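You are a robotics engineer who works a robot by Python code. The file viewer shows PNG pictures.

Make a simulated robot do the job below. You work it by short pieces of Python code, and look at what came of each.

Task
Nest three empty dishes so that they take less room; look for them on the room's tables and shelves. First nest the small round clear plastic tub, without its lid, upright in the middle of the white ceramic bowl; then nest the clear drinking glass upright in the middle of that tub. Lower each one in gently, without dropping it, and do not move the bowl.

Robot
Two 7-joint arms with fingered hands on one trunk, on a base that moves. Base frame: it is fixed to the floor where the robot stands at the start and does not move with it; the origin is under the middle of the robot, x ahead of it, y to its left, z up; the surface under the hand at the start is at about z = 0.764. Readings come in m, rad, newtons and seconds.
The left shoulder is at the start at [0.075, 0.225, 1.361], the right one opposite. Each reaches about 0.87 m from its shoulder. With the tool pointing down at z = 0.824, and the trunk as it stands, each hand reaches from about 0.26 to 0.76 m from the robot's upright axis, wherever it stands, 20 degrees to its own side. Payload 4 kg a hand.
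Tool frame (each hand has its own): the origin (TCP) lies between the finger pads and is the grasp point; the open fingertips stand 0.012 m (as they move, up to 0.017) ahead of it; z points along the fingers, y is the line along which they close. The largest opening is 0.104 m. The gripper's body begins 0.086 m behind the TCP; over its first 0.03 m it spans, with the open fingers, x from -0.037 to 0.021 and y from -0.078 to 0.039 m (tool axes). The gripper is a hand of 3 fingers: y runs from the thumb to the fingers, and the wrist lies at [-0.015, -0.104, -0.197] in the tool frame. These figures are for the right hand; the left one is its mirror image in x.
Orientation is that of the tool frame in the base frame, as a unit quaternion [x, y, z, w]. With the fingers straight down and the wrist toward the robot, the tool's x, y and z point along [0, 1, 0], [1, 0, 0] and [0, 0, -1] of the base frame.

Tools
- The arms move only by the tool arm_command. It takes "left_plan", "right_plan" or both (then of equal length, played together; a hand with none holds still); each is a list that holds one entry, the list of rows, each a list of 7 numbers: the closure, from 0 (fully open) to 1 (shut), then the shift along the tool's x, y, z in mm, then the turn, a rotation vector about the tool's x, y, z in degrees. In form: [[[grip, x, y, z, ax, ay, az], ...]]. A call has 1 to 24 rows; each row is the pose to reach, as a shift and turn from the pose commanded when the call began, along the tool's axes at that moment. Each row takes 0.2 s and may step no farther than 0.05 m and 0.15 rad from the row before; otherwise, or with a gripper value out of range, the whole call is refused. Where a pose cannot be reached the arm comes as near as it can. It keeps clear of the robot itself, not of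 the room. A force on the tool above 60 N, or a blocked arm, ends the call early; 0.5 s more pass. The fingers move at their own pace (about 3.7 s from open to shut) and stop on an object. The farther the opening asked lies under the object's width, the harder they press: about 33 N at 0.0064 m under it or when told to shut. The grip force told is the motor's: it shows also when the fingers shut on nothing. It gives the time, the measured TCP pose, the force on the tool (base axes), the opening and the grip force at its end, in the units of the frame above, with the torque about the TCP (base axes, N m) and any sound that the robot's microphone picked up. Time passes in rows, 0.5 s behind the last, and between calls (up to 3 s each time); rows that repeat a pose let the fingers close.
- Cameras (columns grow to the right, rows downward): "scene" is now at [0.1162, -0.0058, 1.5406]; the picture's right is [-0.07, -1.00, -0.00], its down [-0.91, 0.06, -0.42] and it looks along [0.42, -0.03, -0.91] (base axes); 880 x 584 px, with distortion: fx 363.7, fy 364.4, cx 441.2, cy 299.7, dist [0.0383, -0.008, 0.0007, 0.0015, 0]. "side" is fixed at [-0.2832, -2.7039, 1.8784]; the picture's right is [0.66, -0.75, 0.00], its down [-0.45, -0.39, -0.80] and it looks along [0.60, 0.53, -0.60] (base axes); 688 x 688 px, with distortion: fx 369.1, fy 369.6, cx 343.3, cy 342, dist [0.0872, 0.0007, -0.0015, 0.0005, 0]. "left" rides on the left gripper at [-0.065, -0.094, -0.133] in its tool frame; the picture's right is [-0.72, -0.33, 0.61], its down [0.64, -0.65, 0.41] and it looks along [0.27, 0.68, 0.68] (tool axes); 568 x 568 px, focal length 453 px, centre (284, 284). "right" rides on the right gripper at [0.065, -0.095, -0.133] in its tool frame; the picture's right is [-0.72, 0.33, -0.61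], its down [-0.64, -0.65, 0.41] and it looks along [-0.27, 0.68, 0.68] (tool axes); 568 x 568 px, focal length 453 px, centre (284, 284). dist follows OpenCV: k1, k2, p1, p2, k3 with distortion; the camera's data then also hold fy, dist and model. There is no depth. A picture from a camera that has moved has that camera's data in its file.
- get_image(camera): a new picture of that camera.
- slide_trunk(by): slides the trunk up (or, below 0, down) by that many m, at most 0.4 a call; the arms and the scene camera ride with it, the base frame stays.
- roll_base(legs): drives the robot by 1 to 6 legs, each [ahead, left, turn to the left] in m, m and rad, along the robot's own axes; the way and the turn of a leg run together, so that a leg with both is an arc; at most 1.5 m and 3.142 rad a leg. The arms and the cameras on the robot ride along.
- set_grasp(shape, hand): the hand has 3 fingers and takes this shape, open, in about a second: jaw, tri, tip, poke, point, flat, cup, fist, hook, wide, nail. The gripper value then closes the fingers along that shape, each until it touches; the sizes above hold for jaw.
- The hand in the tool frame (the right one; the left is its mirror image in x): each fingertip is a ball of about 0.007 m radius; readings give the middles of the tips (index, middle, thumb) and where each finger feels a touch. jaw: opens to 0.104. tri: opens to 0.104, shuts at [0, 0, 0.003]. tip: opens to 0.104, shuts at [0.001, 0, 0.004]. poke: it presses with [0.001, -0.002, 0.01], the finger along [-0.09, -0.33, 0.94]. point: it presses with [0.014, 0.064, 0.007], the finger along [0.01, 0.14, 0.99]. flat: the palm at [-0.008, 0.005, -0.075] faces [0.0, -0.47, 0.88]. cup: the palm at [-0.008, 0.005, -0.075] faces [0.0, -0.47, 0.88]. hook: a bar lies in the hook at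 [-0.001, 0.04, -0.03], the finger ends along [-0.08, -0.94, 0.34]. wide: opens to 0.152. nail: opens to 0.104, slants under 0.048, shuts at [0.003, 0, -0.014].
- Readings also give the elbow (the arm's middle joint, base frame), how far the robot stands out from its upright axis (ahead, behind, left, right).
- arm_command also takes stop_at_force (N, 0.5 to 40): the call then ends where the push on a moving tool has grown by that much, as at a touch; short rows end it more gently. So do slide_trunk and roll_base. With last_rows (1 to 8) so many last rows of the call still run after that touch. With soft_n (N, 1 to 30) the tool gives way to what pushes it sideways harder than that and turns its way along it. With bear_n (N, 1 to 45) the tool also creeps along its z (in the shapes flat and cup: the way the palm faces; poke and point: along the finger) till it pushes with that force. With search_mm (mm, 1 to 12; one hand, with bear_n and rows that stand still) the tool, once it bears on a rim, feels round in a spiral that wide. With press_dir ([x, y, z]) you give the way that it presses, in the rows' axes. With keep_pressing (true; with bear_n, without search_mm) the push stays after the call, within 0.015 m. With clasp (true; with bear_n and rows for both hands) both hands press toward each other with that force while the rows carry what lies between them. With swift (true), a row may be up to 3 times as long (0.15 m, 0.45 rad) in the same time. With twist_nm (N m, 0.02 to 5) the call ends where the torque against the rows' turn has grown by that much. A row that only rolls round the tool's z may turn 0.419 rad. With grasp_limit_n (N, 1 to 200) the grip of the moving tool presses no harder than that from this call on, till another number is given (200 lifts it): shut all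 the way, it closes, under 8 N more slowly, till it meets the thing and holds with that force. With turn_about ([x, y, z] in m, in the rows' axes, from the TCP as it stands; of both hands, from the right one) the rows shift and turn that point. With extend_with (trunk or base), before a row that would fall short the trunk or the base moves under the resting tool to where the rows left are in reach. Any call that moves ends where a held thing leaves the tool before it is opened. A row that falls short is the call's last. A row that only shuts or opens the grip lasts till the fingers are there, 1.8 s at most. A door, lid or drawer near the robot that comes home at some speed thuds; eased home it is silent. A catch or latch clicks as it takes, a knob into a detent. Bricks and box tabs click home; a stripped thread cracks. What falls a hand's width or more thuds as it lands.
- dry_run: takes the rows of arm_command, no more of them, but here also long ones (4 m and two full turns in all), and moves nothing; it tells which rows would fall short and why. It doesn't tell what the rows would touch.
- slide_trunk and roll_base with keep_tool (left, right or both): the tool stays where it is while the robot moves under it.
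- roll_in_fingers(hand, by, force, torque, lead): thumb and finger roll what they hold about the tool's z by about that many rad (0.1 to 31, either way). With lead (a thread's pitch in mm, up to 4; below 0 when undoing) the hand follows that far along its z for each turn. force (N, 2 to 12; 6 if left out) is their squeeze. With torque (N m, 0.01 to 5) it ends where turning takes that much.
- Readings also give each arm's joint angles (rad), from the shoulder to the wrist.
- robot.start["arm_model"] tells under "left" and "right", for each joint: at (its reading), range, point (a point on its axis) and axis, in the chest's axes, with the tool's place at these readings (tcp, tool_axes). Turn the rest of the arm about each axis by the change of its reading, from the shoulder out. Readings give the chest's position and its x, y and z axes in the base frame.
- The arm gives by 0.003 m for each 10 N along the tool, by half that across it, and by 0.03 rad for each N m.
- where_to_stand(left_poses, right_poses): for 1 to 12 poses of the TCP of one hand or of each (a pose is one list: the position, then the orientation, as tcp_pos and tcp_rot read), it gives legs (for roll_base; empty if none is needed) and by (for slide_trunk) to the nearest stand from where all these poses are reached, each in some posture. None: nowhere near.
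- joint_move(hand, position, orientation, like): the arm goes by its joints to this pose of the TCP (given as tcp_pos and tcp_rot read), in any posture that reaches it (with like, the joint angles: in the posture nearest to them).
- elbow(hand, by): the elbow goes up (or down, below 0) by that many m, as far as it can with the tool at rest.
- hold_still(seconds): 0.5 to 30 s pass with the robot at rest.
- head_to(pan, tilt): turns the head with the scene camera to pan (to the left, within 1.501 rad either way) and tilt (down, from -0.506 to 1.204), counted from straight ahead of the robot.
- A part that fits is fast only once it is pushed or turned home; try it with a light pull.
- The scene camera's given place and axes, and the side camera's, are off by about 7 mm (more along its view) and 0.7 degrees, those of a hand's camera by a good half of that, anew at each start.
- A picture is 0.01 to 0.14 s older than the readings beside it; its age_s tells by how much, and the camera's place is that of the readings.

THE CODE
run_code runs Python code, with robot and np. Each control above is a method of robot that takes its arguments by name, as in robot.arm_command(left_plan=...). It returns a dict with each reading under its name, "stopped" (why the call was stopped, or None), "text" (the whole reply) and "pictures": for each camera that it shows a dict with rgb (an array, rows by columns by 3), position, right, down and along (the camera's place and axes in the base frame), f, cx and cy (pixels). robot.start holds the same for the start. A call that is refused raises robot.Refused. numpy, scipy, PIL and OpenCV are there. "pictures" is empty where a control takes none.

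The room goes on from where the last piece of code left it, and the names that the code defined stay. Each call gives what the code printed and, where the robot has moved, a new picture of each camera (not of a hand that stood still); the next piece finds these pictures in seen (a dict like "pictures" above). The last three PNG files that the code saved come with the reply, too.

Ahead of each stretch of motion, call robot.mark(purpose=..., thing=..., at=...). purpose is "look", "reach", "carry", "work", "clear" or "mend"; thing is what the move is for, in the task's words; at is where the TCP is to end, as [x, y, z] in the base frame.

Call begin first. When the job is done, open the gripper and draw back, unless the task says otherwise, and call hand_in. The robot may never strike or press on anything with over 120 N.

Request:
begin()

```text
The code runs in /workdir/runs/start0.
time_s: 0.0
left_tcp_pos: [0.4318, 0.0877, 1.1027]
left_tcp_rot: [0.707, 0.707, 0.0, -0.001]
left_contact_force: [-0.2, -0.1, 0.8]
left_torque: [0.01, 0.0, -0.01]
left_width: 0.1036
left_gripper_force: 0.0
left_shape: jaw
left_fingertips: [[-0.0063, 0.0581, 0.0029], [0.0107, 0.0589, 0.0044], [0.0001, -0.0588, 0.002]]
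left_joint angles: [0.236, 0.113, -0.449, 2.41, -0.126, -1.997, 0.464]
left_elbow: [0.1748, 0.244, 1.0527]
right_tcp_pos: [0.4841, -0.2929, 1.0071]
right_tcp_rot: [0.707, 0.707, -0.001, -0.001]
right_contact_force: [0.8, 0.8, -0.7]
right_torque: [0.0, 0.02, -0.02]
right_width: 0.1034
right_gripper_force: 0.0
right_shape: jaw
right_fingertips: [[0.0056, 0.0576, 0.0032], [-0.0105, 0.0599, 0.0045], [-0.0006, -0.0578, 0.0019]]
right_joint angles: [-0.019, 0.628, -0.072, 2.162, 0.442, -1.386, 0.387]
right_elbow: [0.0959, -0.409, 1.0966]
trunk travel left (down, up): [-0.775, 0.165]
robot x, y, heading: [0.0003, 0.0004, 0.001]
stands out: [0.56, 0.305, 0.315, 0.489]
chest position: [0.0021, -0.0021, 1.3603]
chest axes: [[1.0, 0.0, -0.0017], [0.0, 1.0, 0.001], [0.0017, -0.001, 1.0]]
head pan, tilt: [-0.066, 1.138]
at 0 s; pictures: scene, right, left, side
```

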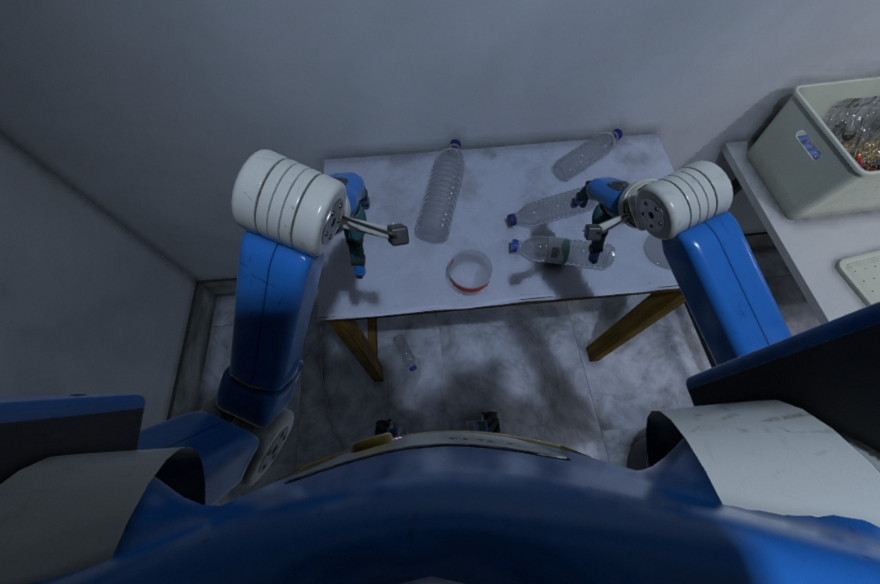

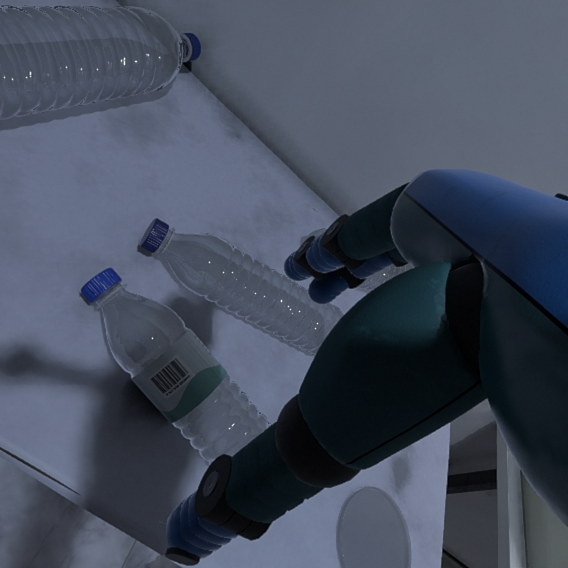

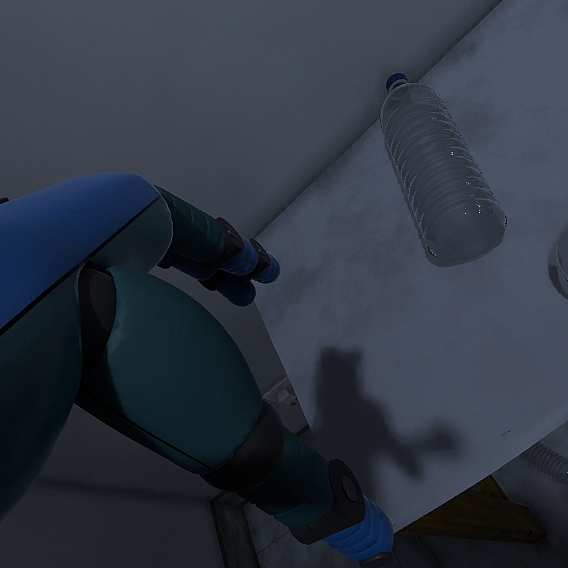

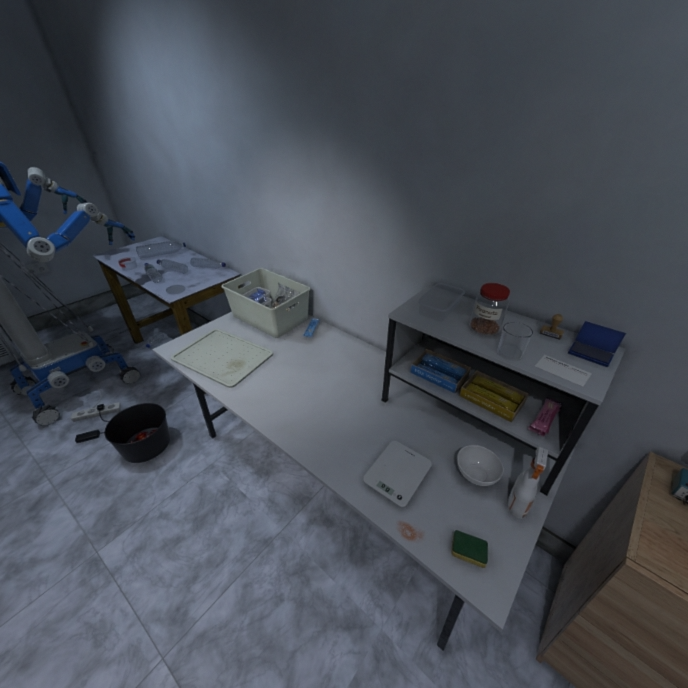

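```python
import numpy as np, cv2, os
from PIL import Image
from scipy.spatial.transform import Rotation as Rot
np.set_printoptions(precision=4, suppress=True)
S=robot.start
print(S.keys())
for k,v in S['pictures'].items():
    print(k,{a:(b if a!='rgb' else b.shape) for a,b in v.items()})
print(S['arm_model'])
def crop(p,box,scale,name,gain=1.0):
    im=p['rgb'] if isinstance(p,dict) else p
    x0,y0,x1,y1=box
    c=im[y0:y1,x0:x1].astype(float)*gain
    c=np.clip(c,0,255).astype(np.uint8)
    c=cv2.resize(c,None,fx=scale,fy=scale,interpolation=cv2.INTER_CUBIC)
    Image.fromarray(c).save(name)
crop(S['pictures']['side'],(380,260,640,580),3.5,'a.png',1.5)
crop(S['pictures']['scene'],(410,210,530,320),8,'b.png',1.5)
crop(S['pictures']['side'],(0,150,300,480),3.3,'c.png',1.4)
```

```text
dict_keys(['stopped', 'text', 'time_s', 'left_tcp_pos', 'left_tcp_rot', 'left_contact_force', 'left_torque', 'left_width', 'left_gripper_force', 'left_shape', 'left_fingertips', 'left_joint angles', 'left_elbow', 'right_tcp_pos', 'right_tcp_rot', 'right_contact_force', 'right_torque', 'right_width', 'right_gripper_force', 'right_shape', 'right_fingertips', 'right_joint angles', 'right_elbow', 'trunk travel left (down, up)', 'robot x, y, heading', 'stands out', 'chest position', 'chest axes', 'head pan, tilt', 'pictures', 'arm_model'])
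scene {'position': array([ 0.1162, -0.0058,  1.5406]), 'right': array([-0.0671, -0.9977, -0.0009]), 'down': array([-0.9067,  0.0614, -0.4173]), 'along': array([ 0.4164, -0.0272, -0.9088]), 'f': 363.7, 'cx': 441.2, 'cy': 299.7, 'fy': 364.4, 'dist': array([ 0.0383, -0.008 ,  0.0007,  0.0015,  0.    ]), 'model': 'radial', 'age_s': 0.095, 'rgb': (584, 880, 3)}
right {'position': array([ 0.3901, -0.2278,  1.1394]), 'right': array([ 0.3269, -0.7192,  0.6131]), 'down': array([-0.6528, -0.641 , -0.4038]), 'along': array([ 0.6833, -0.2682, -0.679 ]), 'f': 452.9, 'cx': 284.0, 'cy': 284.0, 'age_s': 0.103, 'rgb': (568, 568, 3)}
left {'position': array([0.34  , 0.0226, 1.2354]), 'right': array([-0.3261, -0.7177, -0.6153]), 'down': array([-0.6517,  0.6422, -0.4036]), 'along': array([ 0.6849,  0.2693, -0.6771]), 'f': 452.9, 'cx': 284.0, 'cy': 284.0, 'age_s': 0.113, 'rgb': (568, 568, 3)}
side {'position': array([-0.2832, -2.7039,  1.8784]), 'right': array([ 0.662 , -0.7495,  0.    ]), 'down': array([-0.4466, -0.3945, -0.8031]), 'along': array([ 0.6019,  0.5317, -0.5959]), 'f': 369.1, 'cx': 343.3, 'cy': 342.0, 'fy': 369.6, 'dist': array([ 0.0872,  0.0007, -0.0015,  0.0005,  0.    ]), 'model': 'radial', 'age_s': 0.11, 'rgb': (688, 688, 3)}
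{'left': {'at': [0.23649, 0.11362, -0.44838, 2.40943, -0.12654, -1.99613, 0.46391], 'range': [[-1.15192, 2.96706], [-0.40143, 2.56563], [-2.56563, 2.56563], [0.03491, 2.51327], [-2.86234, 2.86234], [-2.00713, 2.00713], [-3.00197, 3.00197]], 'point': [[0.0678, 0.1563, 0.0008], [0.0726, 0.2262, 0.0013], [0.0948, 0.2362, -0.0915], [0.1725, 0.2448, -0.3036], [0.2373, 0.1943, -0.2355], [0.3244, 0.1058, -0.0569], [0.3576, 0.1057, -0.1007]], 'axis': [[0.0005, -0.9556, -0.2946], [0.9718, -0.069, 0.2254], [-0.2318, -0.1044, 0.9672], [-0.4602, -0.8642, -0.2036], [-0.4005, 0.4067, -0.8211], [-0.3566, -0.8946, -0.2692], [-0.6036, 0.0007, 0.7973]], 'slides': [False, False, False, False, False, False, False], 'tcp': [0.4293, 0.0905, -0.2539], 'tool_axes': [[-0.0001, 1.0, -0.001], [1.0, 0.0001, 0.0023], [0.0023, -0.001, -1.0]]}, 'right': {'at': [-0.01902, 0.62832, -0.07243, 2.16211, 0.44087, -1.38509, 0.38781], 'range': [[-1.15192, 2.96706], [-0.40143, 2.56563], [-2.56563, 2.56563], [0.03491, 2.51327], [-2.86234, 2.86234], [-2.00713, 2.00713], [-3.00197, 3.00197]], 'point': [[0.0678, -0.1537, 0.0011], [0.0674, -0.2237, 0.0012], [0.0657, -0.2802, -0.0764], [0.0919, -0.4104, -0.2592], [0.1939, -0.3861, -0.2392], [0.376, -0.3052, -0.1519], [0.4092, -0.3052, -0.1957]], 'axis': [[-0.0005, -0.9551, 0.2964], [-0.9998, 0.0057, 0.0166], [-0.0167, -0.5885, -0.8083], [0.0775, -0.8068, 0.5857], [0.8369, 0.3719, 0.4015], [0.3012, -0.9255, 0.2294], [0.6037, -0.0011, -0.7972]], 'slides': [False, False, False, False, False, False, False], 'tcp': [0.4809, -0.2903, -0.3489], 'tool_axes': [[0.0002, 1.0, -0.0012], [1.0, -0.0002, 0.0023], [0.0023, -0.0012, -1.0]]}}
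at 0 s; pictures: a.png, b.png, c.png
```

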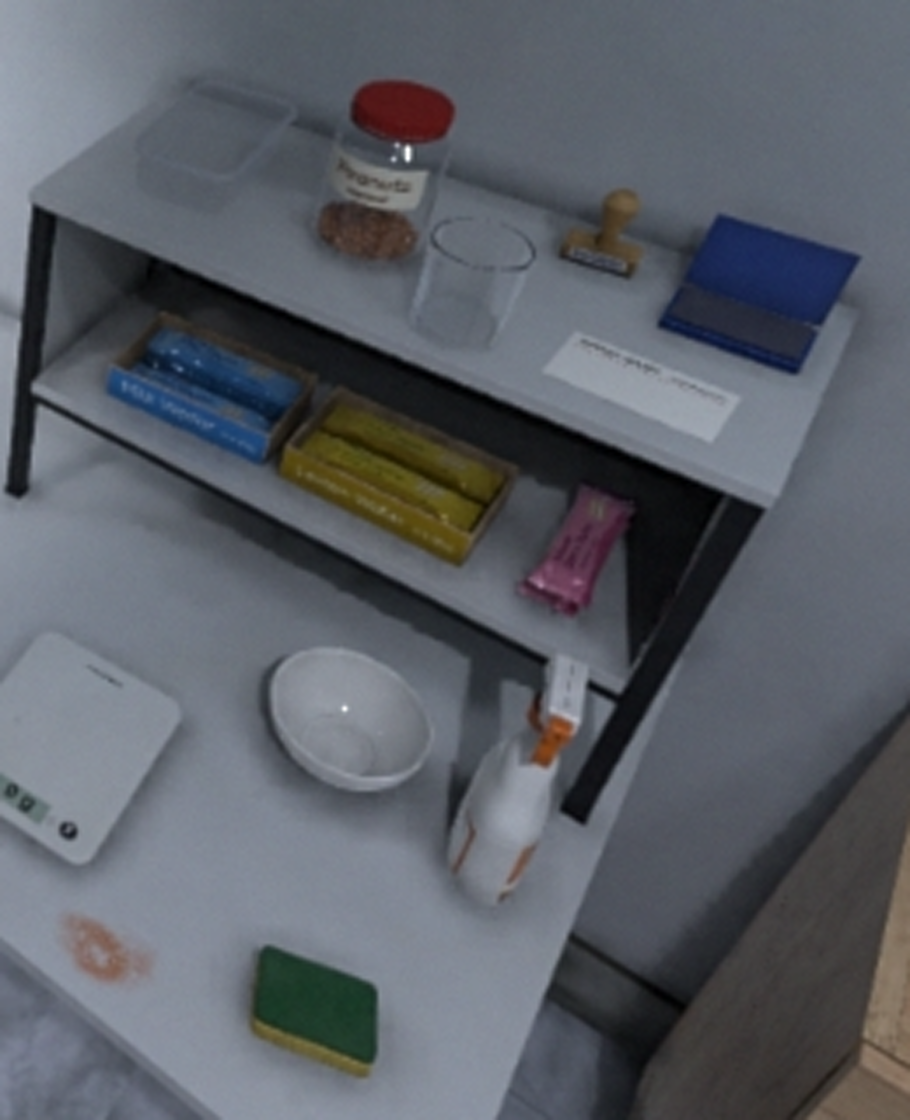

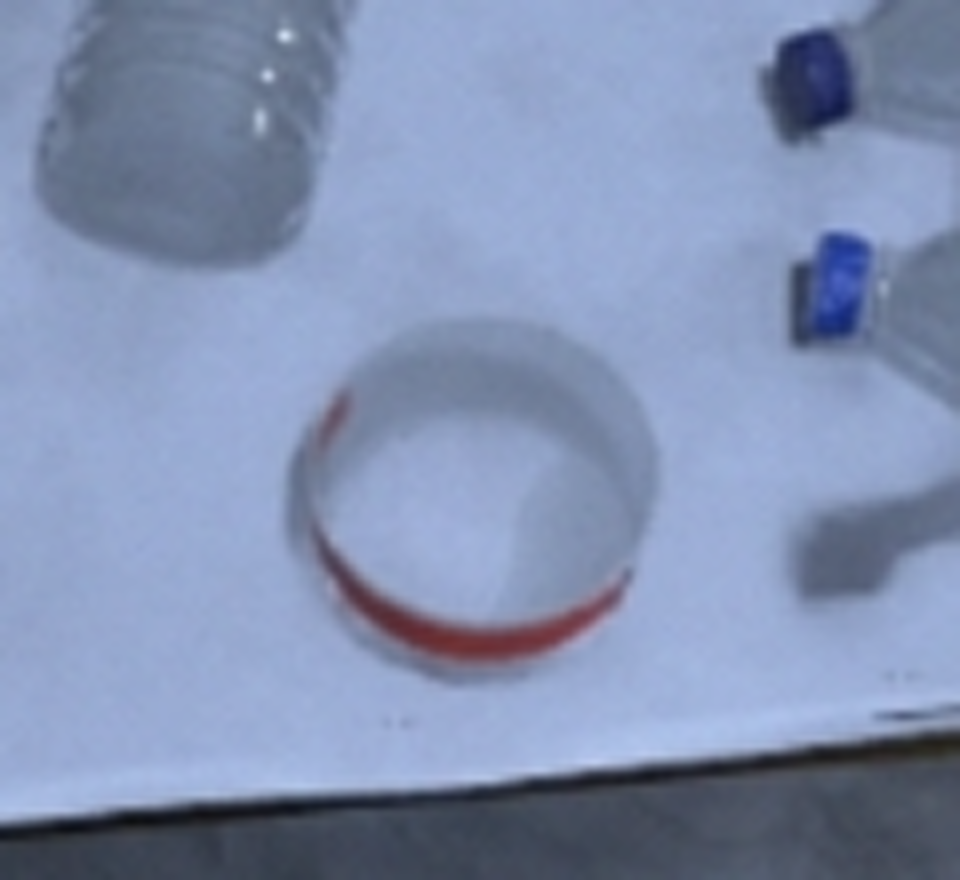

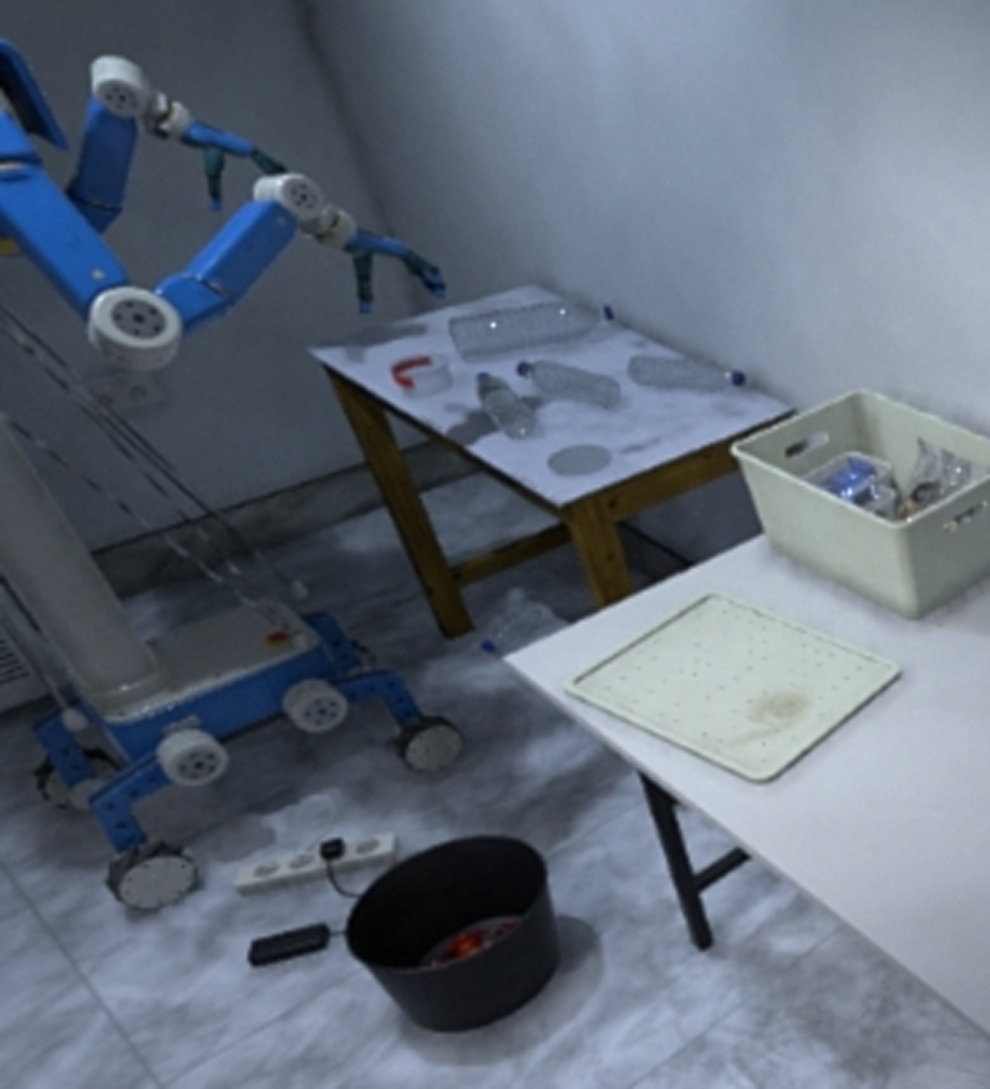

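```python
def KD(p):
    K=np.array([[p['f'],0,p['cx']],[0,p.get('fy',p['f']),p['cy']],[0,0,1.]])
    D=np.array(p.get('dist',np.zeros(5)),float)
    return K,D
def Rm(p): return np.array([p['right'],p['down'],p['along']],float)
def ray(p,u,v):
    K,D=KD(p)
    n=cv2.undistortPoints(np.array([[[u,v]]],float),K,D)[0,0]
    d=Rm(p).T@np.array([n[0],n[1],1.]); return np.array(p['position'],float),d/np.linalg.norm(d)
def onz(p,u,v,z):
    o,d=ray(p,u,v); return o+d*(z-o[2])/d[2]
def proj(p,P):
    P=np.atleast_2d(P).astype(float); K,D=KD(p)
    c=(Rm(p)@(P-p['position']).T).T
    uv,_=cv2.projectPoints(c.reshape(-1,1,3),np.zeros(3),np.zeros(3),K,D)
    return uv.reshape(-1,2)
def tri(obs):
    A=np.zeros((3,3));b=np.zeros(3)
    for p,u,v in obs:
        o,d=ray(p,u,v);M=np.eye(3)-np.outer(d,d);A+=M;b+=M@o
    X=np.linalg.solve(A,b)
    return X,[np.round(proj(p,X)[0]-[u,v],1) for p,u,v in obs]
sc=S['pictures']['scene']; sd=S['pictures']['side']
print('small table scene',[onz(sc,*uv,0.764) for uv in [(324,159),(657,134),(318,319),(680,289)]])
print('small table side',[onz(sd,*uv,0.764) for uv in [(94,256),(169,303),(241,274),(161,236)]])
for z in (0.72,0.76,0.8):
  print(z,'long table side',[onz(sd,*uv,z) for uv in [(152,349),(503,627)]])
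print('legs',[onz(sd,*uv,0) for uv in [(213,437),(441,648),(137,342)]])
print('floor things',{n:onz(sd,*uv,0) for n,uv in dict(bin=(143,445),strip0=(72,417),strip1=(119,408),brick0=(76,440),brick1=(99,435),wheelRR=(46,424),wheelFR=(131,383),cab=(538,658)).items()})
print('wheels scene',[onz(sc,*uv,0.05) for uv in [(385,425),(489,420)]])
for n,uv in dict(top=(410+485/8,210+315/8),right=(410+660/8,210+480/8),left=(410+308/8,210+480/8),bot=(410+480/8,210+630/8)).items():
    print(n,[onz(sc,uv[0]-.5,uv[1]-.5,z) for z in (0.764,0.81,0.82)])
crop(sd,(105,245,155,285),20,'a.png',1.5)
crop(S['pictures']['left'],(488,200,568,320),8,'b.png',2.5)
```

```text
small table scene [array([0.9312, 0.273 , 0.764 ]), array([ 0.9563, -0.6874,  0.764 ]), array([0.4428, 0.2554, 0.764 ]), array([ 0.462 , -0.5882,  0.764 ])]
small table side [array([0.4433, 0.2519, 0.764 ]), array([ 0.4581, -0.7063,  0.764 ]), array([ 0.9595, -0.6984,  0.764 ]), array([0.9389, 0.2975, 0.764 ])]
0.72 long table side [array([ 0.2052, -0.9894,  0.72  ]), array([ 0.2528, -2.7644,  0.72  ])]
0.76 long table side [array([ 0.1883, -1.0486,  0.76  ]), array([ 0.2343, -2.7623,  0.76  ])]
0.8 long table side [array([ 0.1715, -1.1078,  0.8   ]), array([ 0.2158, -2.7602,  0.8   ])]
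legs [array([ 0.3239, -1.077 , -0.    ]), array([ 0.3564, -2.6503,  0.    ]), array([0.4753, 0.2579, 0.    ])]
floor things {'bin': array([ 0.0207, -0.8112,  0.    ]), 'strip0': array([-0.1603, -0.2523,  0.    ]), 'strip1': array([ 0.0601, -0.3927,  0.    ]), 'brick0': array([-0.2129, -0.4725,  0.    ]), 'brick1': array([-0.1128, -0.5345,  0.    ]), 'wheelRR': array([-0.2801, -0.1982,  0.    ]), 'wheelFR': array([ 0.2196, -0.205 ,  0.    ]), 'cab': array([ 0.5844, -2.932 ,  0.    ])}
wheels scene [array([0.2816, 0.2031, 0.05  ]), array([ 0.273 , -0.2014,  0.05  ])]
top [array([ 0.6068, -0.1108,  0.764 ]), array([ 0.5777, -0.1045,  0.81  ]), array([ 0.5714, -0.1032,  0.82  ])]
right [array([ 0.5444, -0.158 ,  0.764 ]), array([ 0.519, -0.149,  0.81 ]), array([ 0.5135, -0.1471,  0.82  ])]
left [array([ 0.5517, -0.051 ,  0.764 ]), array([ 0.5259, -0.0484,  0.81  ]), array([ 0.5203, -0.0478,  0.82  ])]
bot [array([ 0.4974, -0.0983,  0.764 ]), array([ 0.4748, -0.0928,  0.81  ]), array([ 0.4699, -0.0916,  0.82  ])]
at 0 s; pictures: a.png, b.png
```

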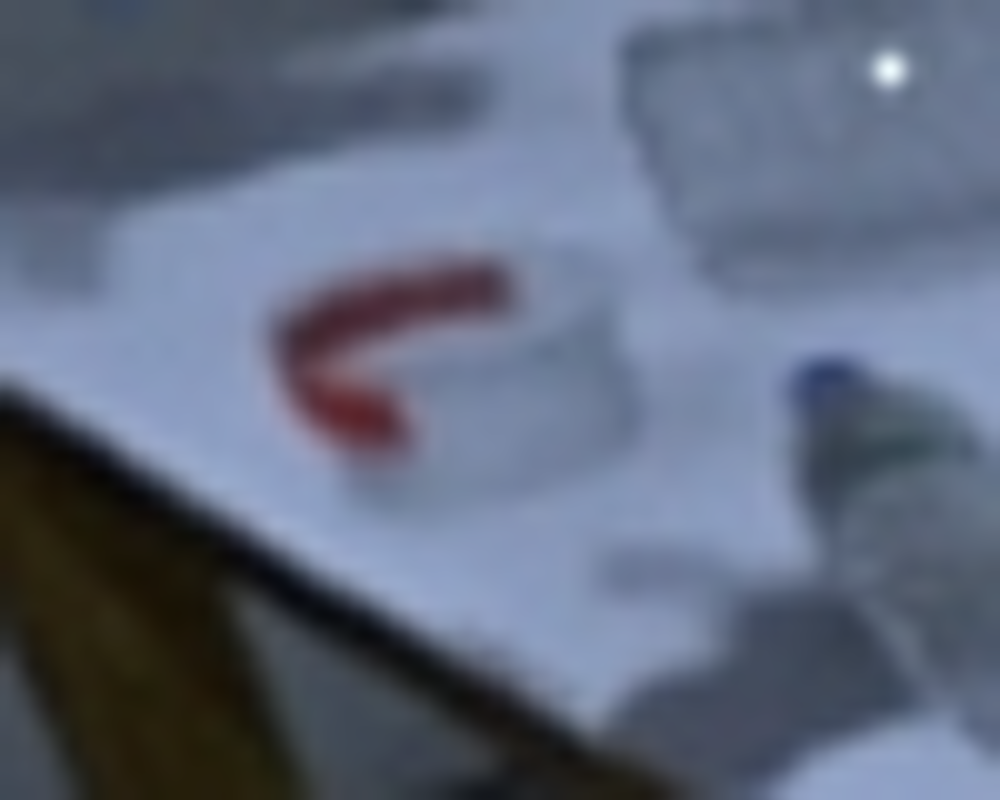

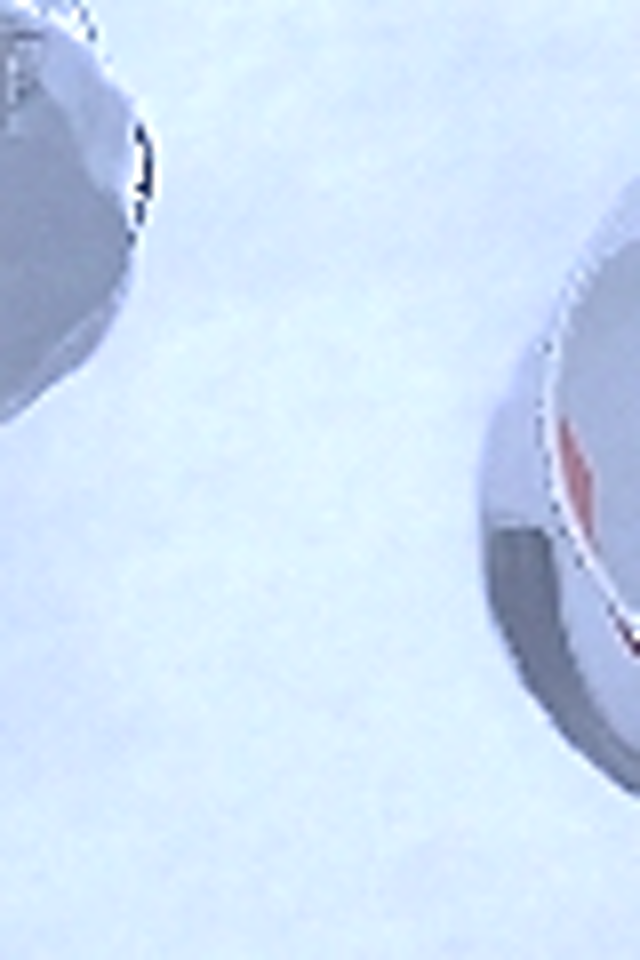

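```python
def snap(cam,n=6):
    acc=None
    for i in range(n):
        r=robot.get_image(camera=cam); p=r['pictures'][cam]
        acc=p['rgb'].astype(float) if acc is None else acc+p['rgb']
    q=dict(p); q['rgb']=acc/n; q['t']=r.get('time_s')
    return q
sc=snap('scene'); sd=snap('side'); print(sc['t'],sd['t'])
def view(p,box,scale,name,curves=(),pts=(),stretch=True,grid=10):
    im=p['rgb']; x0,y0,x1,y1=box
    c=im[y0:y1,x0:x1].astype(np.float32)
    if stretch:
        lo,hi=np.percentile(c,0.5),np.percentile(c,99.7); c=(c-lo)/(hi-lo)*255
    c=cv2.resize(c,None,fx=scale,fy=scale,interpolation=cv2.INTER_CUBIC)
    c=np.ascontiguousarray(np.clip(c,0,255).astype(np.uint8))
    f=lambda uv:((np.asarray(uv)-[x0,y0]+.5)*scale-.5)
    cols=[(255,0,0),(0,255,0),(255,255,0),(0,255,255),(255,0,255),(255,128,0)]
    for i,cv in enumerate(curves):
        for q in f(proj(p,cv)): cv2.circle(c,(int(round(q[0])),int(round(q[1]))),1,cols[i%6],-1)
    for q in pts:
        q=f(q); cv2.drawMarker(c,(int(round(q[0])),int(round(q[1]))),(255,0,0),cv2.MARKER_CROSS,9,1)
    if grid:
        for u in range((x0//grid+1)*grid,x1,grid):
            X=int(f((u,y0))[0]); cv2.line(c,(X,0),(X,8),(255,255,0),1); cv2.putText(c,str(u),(X-12,20),0,0.38,(255,255,0),1)
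        for v in range((y0//grid+1)*grid,y1,grid):
            Y=int(f((x0,v))[1]); cv2.line(c,(0,Y),(8,Y),(255,255,0),1); cv2.putText(c,str(v),(10,Y+4),0,0.38,(255,255,0),1)
    Image.fromarray(c).save(name)
def circ(x,y,z,r,n=72):
    a=np.linspace(0,2*np.pi,n,endpoint=False); return np.c_[x+r*np.cos(a),y+r*np.sin(a),np.full(n,z)]
view(sc,(690,60,880,330),4,'a.png',grid=20)
view(sd,(140,255,330,400),5,'b.png',grid=20)
view(sc,(435,240,505,305),14,'c.png')
```

```text
None None
at 0 s; pictures: a.png, b.png, c.png
```

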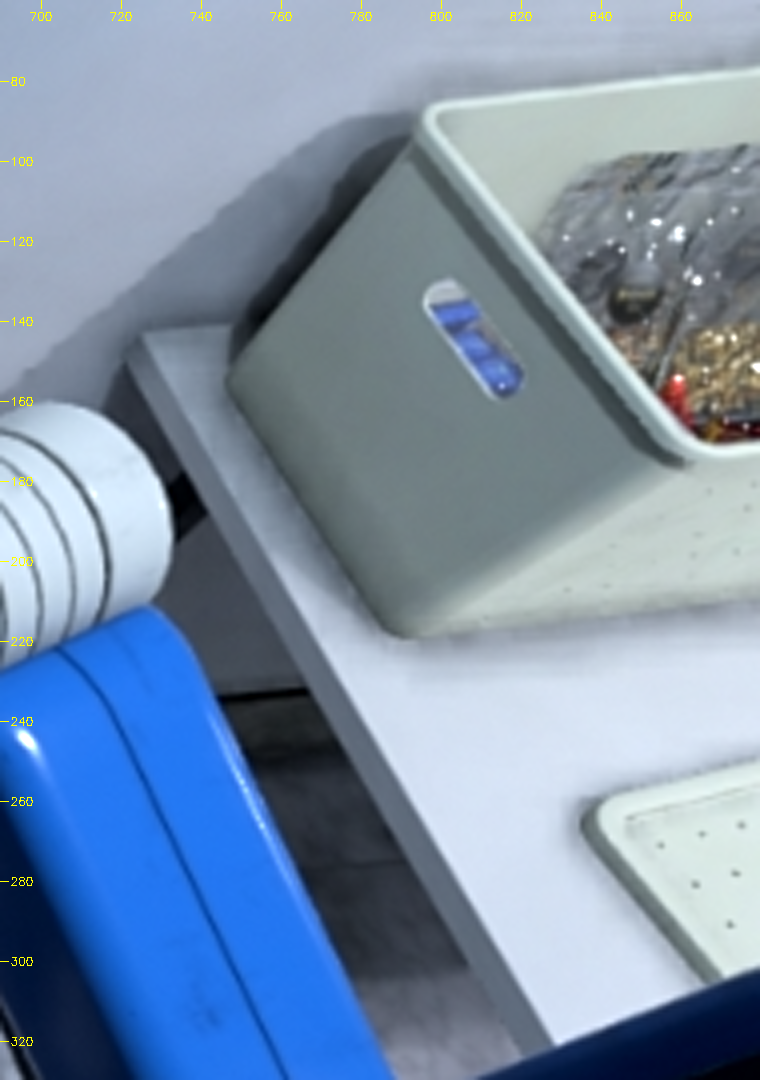

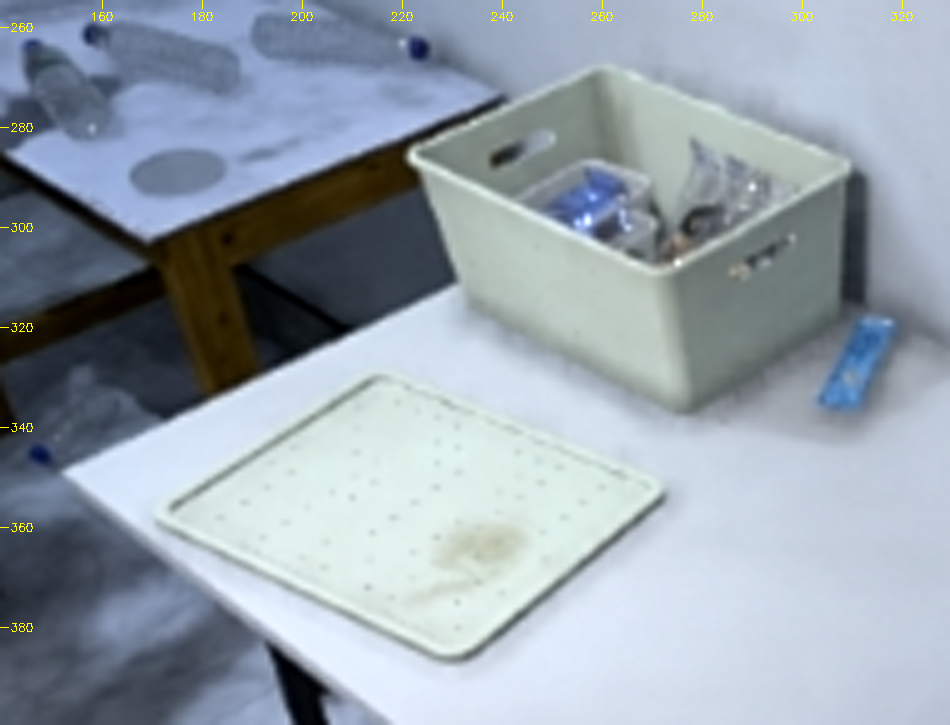

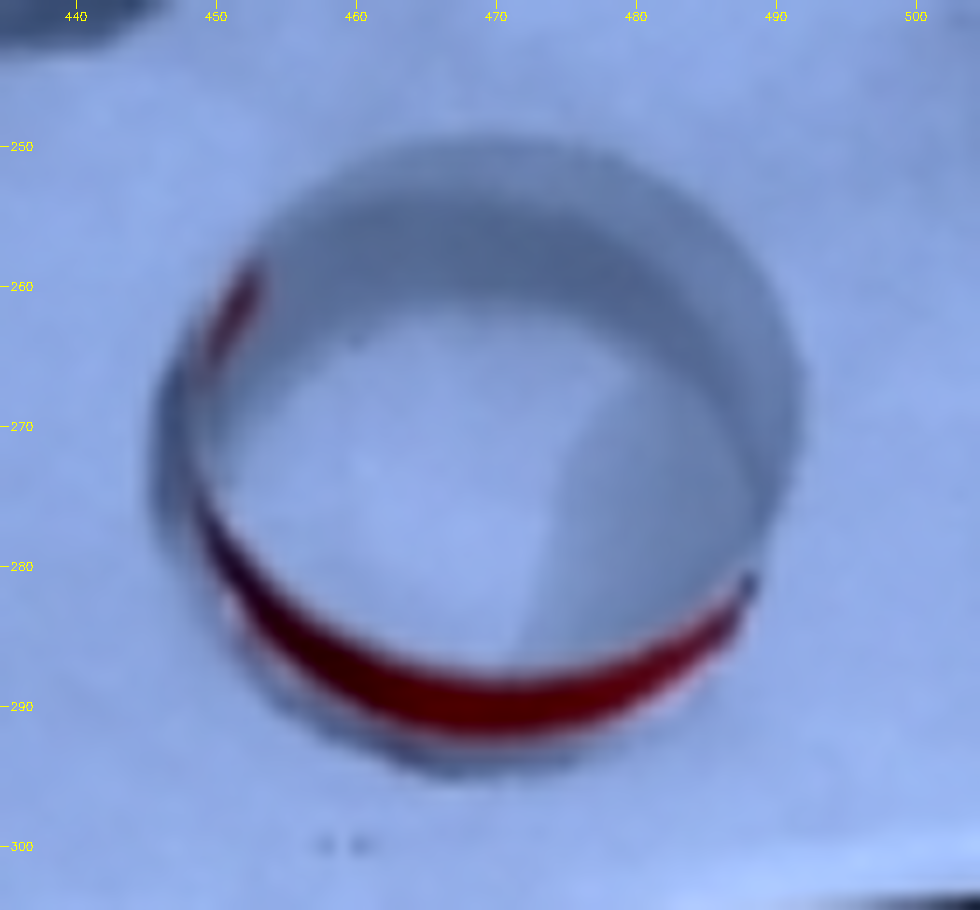

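```python
print('lid corner',tri([(sc,838,264),(sd,215.5,329.5)]))
print('crate top front',tri([(sc,862,173),(sd,222,285)]))
print('crate top back',tri([(sc,797,87),(sd,260.5,268.5)]))
print('crate bottom',tri([(sc,790,219),(sd,233.5,315)]))
print('cap',tri([(sc,618,134),(sd,223.3,264)]),tri([(sc,511,220),(sd,158.5,261)]),tri([(sc,514,246),(sd,146,263.5)]))
print('corner',tri([(sc,657,134),(sd,240.5,273.7)]))
view(sd,(485,305,550,370),15,'a.png',grid=5)
view(sd,(445,435,515,500),14,'b.png',grid=5)
view(sc,(435,240,505,305),14,'c.png',curves=[circ(0.521,-0.098,0.815,0.051),circ(0.521,-0.098,0.764,0.045)])
```

```text
lid corner (array([ 0.5274, -1.0449,  0.7029]), [array([-0.3,  1.8]), array([ 0.6, -0.6])])
crate top front (array([ 0.6578, -0.9737,  0.8967]), [array([ 0.1, -0.6]), array([-0.1,  0.2])])
crate top back (array([ 0.9377, -0.9593,  0.8969]), [array([-0.4,  1.1]), array([ 0.1, -0.4])])
crate bottom (array([ 0.6772, -0.9945,  0.7024]), [array([-0.1,  0.3]), array([ 0.1, -0.1])])
cap (array([ 0.9305, -0.5528,  0.7981]), [array([ 0.1, -0.4]), array([-0.1,  0.1])]) (array([ 0.6622, -0.2153,  0.8014]), [array([ 0. , -0.9]), array([-0.2,  0.3])]) (array([ 0.5834, -0.2099,  0.8072]), [array([ 0. , -1.2]), array([-0.3,  0.3])])
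corner (array([ 0.9605, -0.6901,  0.7618]), [array([ 0.1, -0.5]), array([-0.1,  0.2])])
at 0 s; pictures: a.png, b.png, c.png
```

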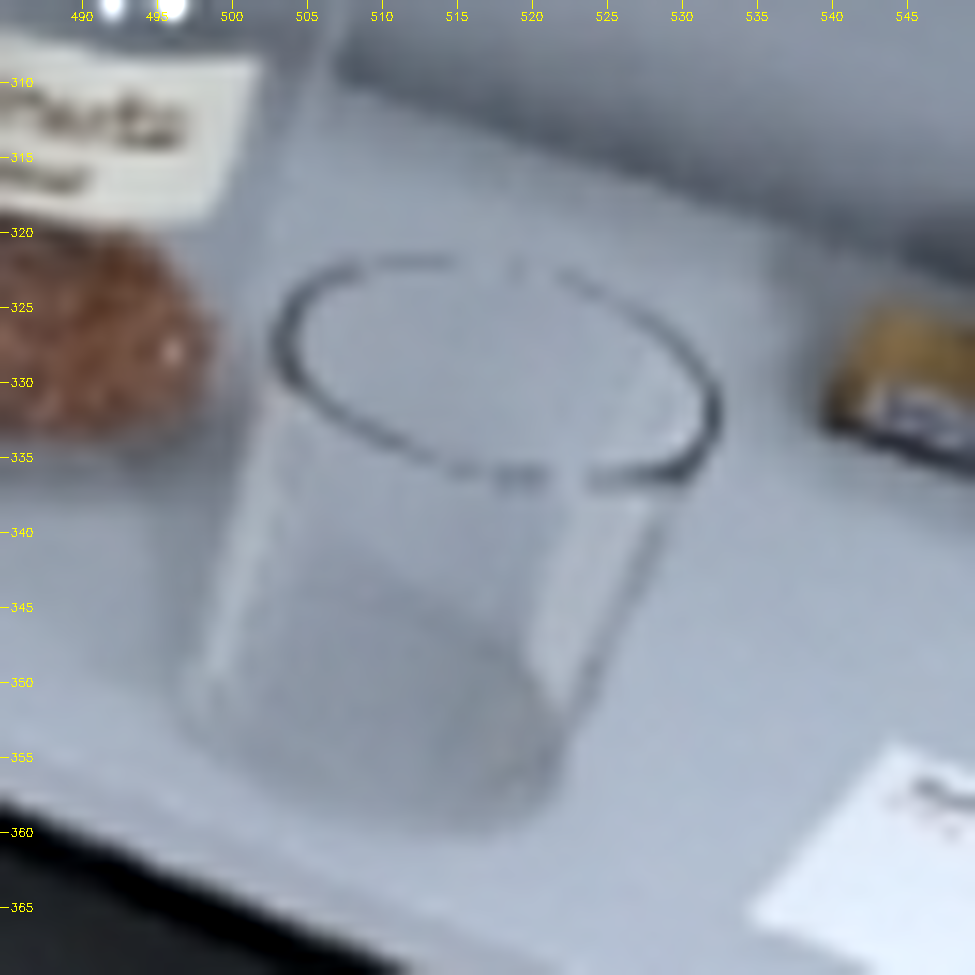

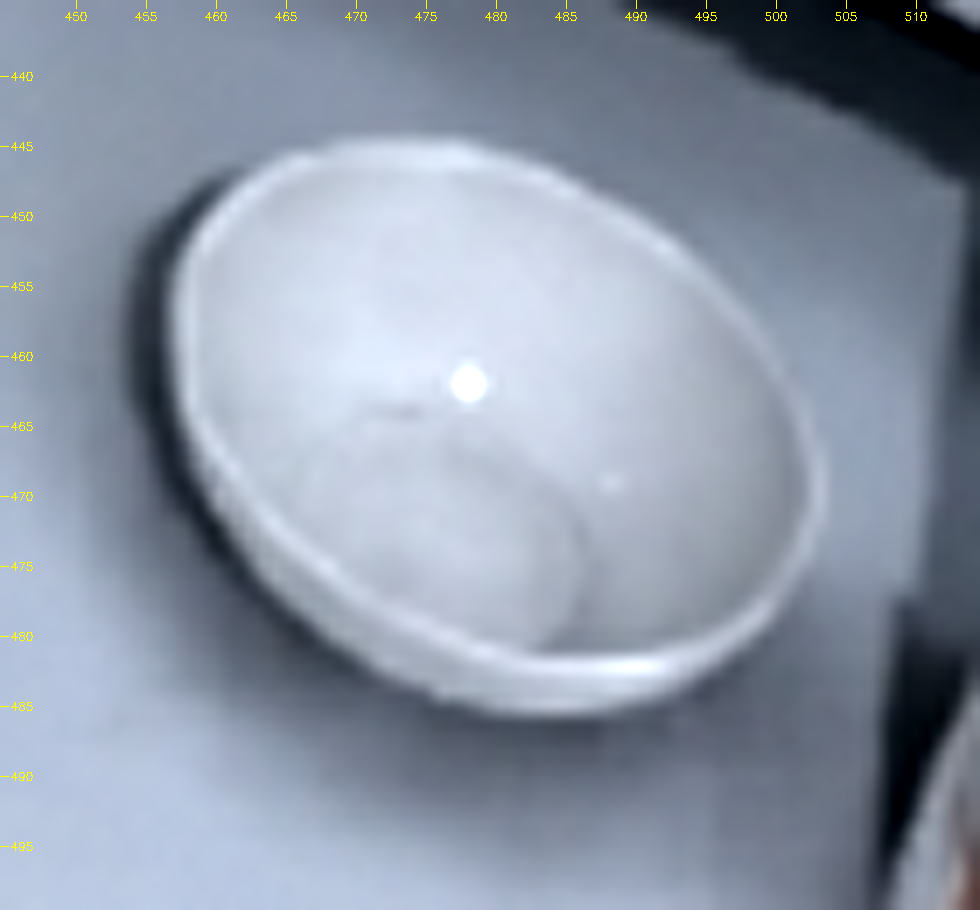

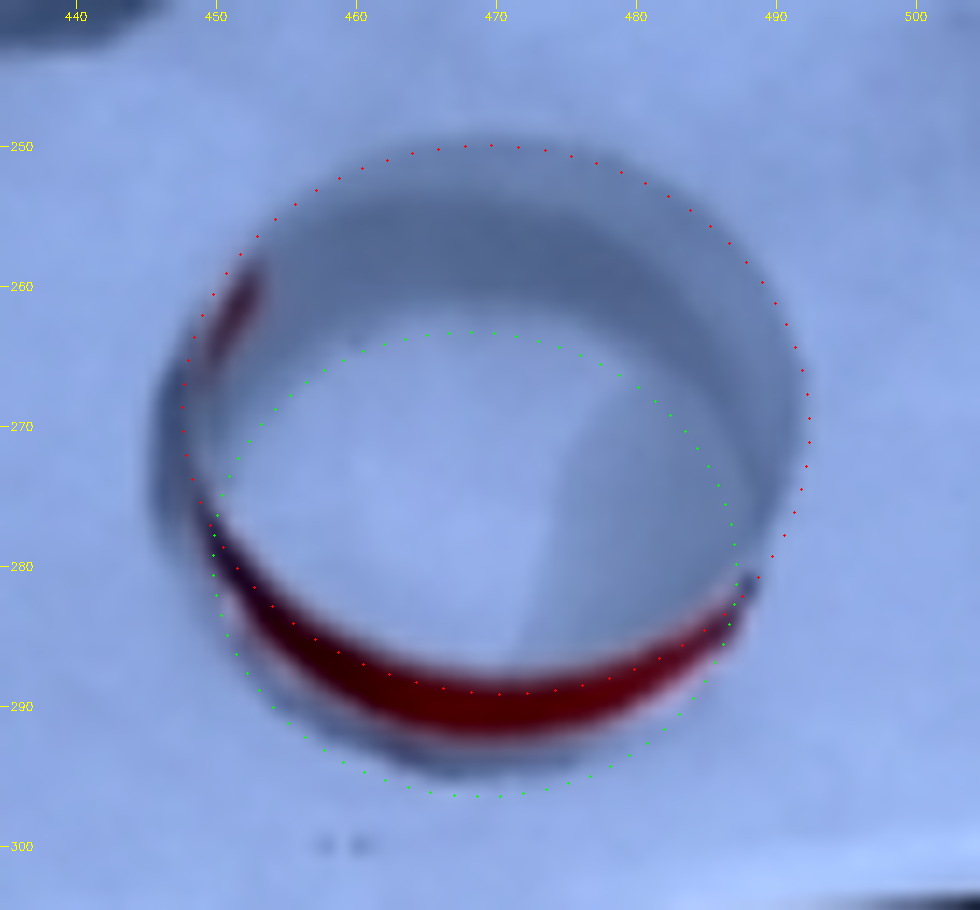

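```python
from scipy.optimize import least_squares
def fitc(p,uvs,z):
    P=np.array([onz(p,u,v,z) for u,v in uvs])[:,:2]
    c=P.mean(0)
    r=least_squares(lambda q:np.hypot(*(P-q[:2]).T)-q[2],[*c,0.05])
    return r.x,round(float(np.std(r.fun)),5)
zt=0.70
print('table corners',[onz(sd,*uv,zt) for uv in [(152,349),(503,627)]])
l1=onz(sd,384.5,401,zt); l2=onz(sd,544,494,zt); print('shelf legs',l1,l2)
for z in (1.05,1.1,1.15): print(z,[onz(sd,*uv,z) for uv in [(389,315),(600,402),(624,349)]])
bowl_uv=[(457,457),(459,450.5),(465,445.7),(473,444.3),(482,446),(492,451),(499,458),(503.5,469),(501,477),(495,482),(486,483),(477,481),(467,475.5),(460,467.5)]
for z in (0.75,0.76,0.77): print('bowl',z,fitc(sd,bowl_uv,z))
print('bowl floor',fitc(sd,[(472,464),(480,466.5),(485,471),(486.5,476),(484,480.5),(466,468)],0.708))
gl=[(502.8,327),(505,323),(512,321.5),(522,322.5),(528,326),(532.5,332),(530,336.5),(524,337.2),(515,336.5),(508,333.5),(504,330.5)]
for z in (1.17,1.2,1.23): print('glass',z,fitc(sd,gl,z))
for z in (1.08,1.11,1.14): print('glass base',z,fitc(sd,[(497,352),(501,356.5),(508,359.5),(515,360.5),(521,358),(522.5,354)],z))
tub_uv=[(448,266),(451,259),(456,253.5),(462,250.3),(470,249),(478,250.5),(485,255),(490,261),(492,268),(491,275)]
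for z in (0.80,0.81,0.82): print('tub',z,fitc(sc,tub_uv,z))
print('tub base',fitc(sc,[(451,272),(455,266),(461,262.3),(468,261),(475,262.5),(481,266),(486,272),(468,294),(460,292.3),(477,292.5)],0.766))
print('spray',onz(sd,520,512,zt),'scale',onz(sd,398,473,zt+.02),'sponge',onz(sd,469,548,zt+.03),'jar',onz(sd,485,329,1.11))
```

```text
table corners [array([ 0.2136, -0.9598,  0.7   ]), array([ 0.262 , -2.7654,  0.7   ])]
shelf legs [ 0.7009 -2.0763  0.7   ] [ 0.7105 -2.7268  0.7   ]
1.05 [array([ 0.8209, -1.9827,  1.05  ]), array([ 0.8348, -2.7389,  1.05  ]), array([ 1.1732, -2.731 ,  1.05  ])]
1.1 [array([ 0.7543, -2.0262,  1.1   ]), array([ 0.7674, -2.7367,  1.1   ]), array([ 1.0853, -2.7294,  1.1   ])]
1.15 [array([ 0.6876, -2.0697,  1.15  ]), array([ 0.6999, -2.7346,  1.15  ]), array([ 0.9973, -2.7278,  1.15  ])]
bowl 0.75 (array([ 0.6405, -2.527 ,  0.0769]), 0.00067)
bowl 0.76 (array([ 0.6323, -2.5286,  0.0762]), 0.00066)
bowl 0.77 (array([ 0.6241, -2.5302,  0.0756]), 0.00065)
bowl floor (array([ 0.6264, -2.5284,  0.0349]), 0.00048)
glass 1.17 (array([ 0.8668, -2.4572,  0.0462]), 0.00144)
glass 1.2 (array([ 0.8181, -2.4676,  0.0442]), 0.00138)
glass 1.23 (array([ 0.7694, -2.4781,  0.0423]), 0.00132)
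glass base 1.08 (array([ 0.8537, -2.4607,  0.0405]), 0.0007)
glass base 1.11 (array([ 0.811 , -2.4698,  0.0389]), 0.00067)
glass base 1.14 (array([ 0.7683, -2.4789,  0.0374]), 0.00065)
tub 0.8 (array([ 0.5323, -0.1006,  0.0511]), 0.00047)
tub 0.81 (array([ 0.5267, -0.0993,  0.0504]), 0.00046)
tub 0.82 (array([ 0.5211, -0.098 ,  0.0497]), 0.00045)
tub base (array([ 0.5258, -0.0986,  0.0448]), 0.00037)
spray [ 0.5936 -2.6919  0.7   ] scale [ 0.4327 -2.3294  0.72  ] sponge [ 0.3625 -2.6236  0.73  ] jar [ 0.8908 -2.3505  1.11  ]
at 0 s; pictures: none, as the robot has not moved
```

```python
from scipy.spatial.transform import Slerp
R0=Rot.from_matrix(np.array([[0,1,0],[1,0,0],[0,0,-1.]]).T)
def Ryaw(deg): return Rot.from_euler('z',deg,degrees=True)*R0
last=dict(S)
def upd(r,show=True,hand='left'):
    global last
    last.update({k:v for k,v in r.items() if k!='pictures'})
    if show: print('\n'.join(l for l in r['text'].split('\n') if not l.startswith('right_' if hand=='left' else 'left_')))
    return r
def pose(hand='left'): return np.array(last[hand+'_tcp_pos'],float),Rot.from_quat(last[hand+'_tcp_rot'])
def rows_from(poses,ref):
    p0,r0=ref
    return [[float(g),*map(float,r0.inv().apply(np.array(p)-p0)*1000),*map(float,(r0.inv()*r).as_rotvec(degrees=True))] for g,p,r in poses]
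def bez(P,n=400):
    from math import comb
    P=np.array(P,float);m=len(P)-1;t=np.linspace(0,1,n)[:,None]
    return sum(comb(m,i)*t**i*(1-t)**(m-i)*P[i] for i in range(m+1))
def along(curve,r0,r1,g0,g1,n,rot_span=(0,1),g_span=(0,1)):
    s=np.r_[0,np.cumsum(np.linalg.norm(np.diff(curve,axis=0),axis=1))]
    t=np.arange(1,n+1)/n; e=0.35*t+0.65*(3*t**2-2*t**3)
    sl=Slerp([0,1],Rot.concatenate([r0,r1])); out=[]
    for x in e:
        p=np.array([np.interp(x*s[-1],s,curve[:,k]) for k in range(3)])
        a=np.clip((x-rot_span[0])/(rot_span[1]-rot_span[0]),0,1); b=np.clip((x-g_span[0])/(g_span[1]-g_span[0]),0,1)
        out.append((g0+(g1-g0)*b,p,sl(a)))
    return out
def chk(rows):
    A=np.vstack([np.zeros(7),rows]); print('rows',len(rows),'max step mm',np.linalg.norm(np.diff(A[:,1:4],axis=0),axis=1).max().round(1),'deg',np.linalg.norm(np.diff(A[:,4:],axis=0),axis=1).max().round(2))
p0,r0=pose()
for yaw in (-25,-40):
    ps=along(bez([p0,[0.526,-0.099,1.0],[0.526,-0.099,0.865]]),r0,Ryaw(yaw),0,0.15,12)+[(0.15,[0.526,-0.099,0.83],Ryaw(yaw)),(0.15,[0.526,-0.099,0.80],Ryaw(yaw))]
    rows=rows_from(ps,(p0,r0)); chk(rows)
    print(robot.dry_run(left_plan=[rows])['text'])
print(robot.where_to_stand(left_poses=[[0.627,-2.529,0.755,*Ryaw(-60).as_quat()],[0.627,-2.529,0.95,*Ryaw(-60).as_quat()],[0.769,-2.478,1.21,*Ryaw(-30).as_quat()],[0.769,-2.478,1.27,*Ryaw(-30).as_quat()],[0.62,-2.5,1.25,*Ryaw(-50).as_quat()]])['text'])
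print('side floor view',[onz(sd,0,v,0)[:2] for v in (330,400,500,600,687)])
```

```text
rows 14 max step mm 36.6 deg 2.74
every row is in reach
left fingertips at the last pose, as now bent (base frame): [[0.576, -0.128, 0.8], [0.585, -0.113, 0.799], [0.473, -0.073, 0.8]]
rows 14 max step mm 36.6 deg 4.39
every row is in reach
left fingertips at the last pose, as now bent (base frame): [[0.567, -0.14, 0.8], [0.579, -0.127, 0.799], [0.481, -0.06, 0.8]]
legs: None
by: None
side floor view [array([-0.1609,  1.2263]), array([-0.392 ,  0.2566]), array([-0.5861, -0.6071]), array([-0.6984, -1.1514]), array([-0.7604, -1.4806])]
at 0 s; pictures: scene, side
```

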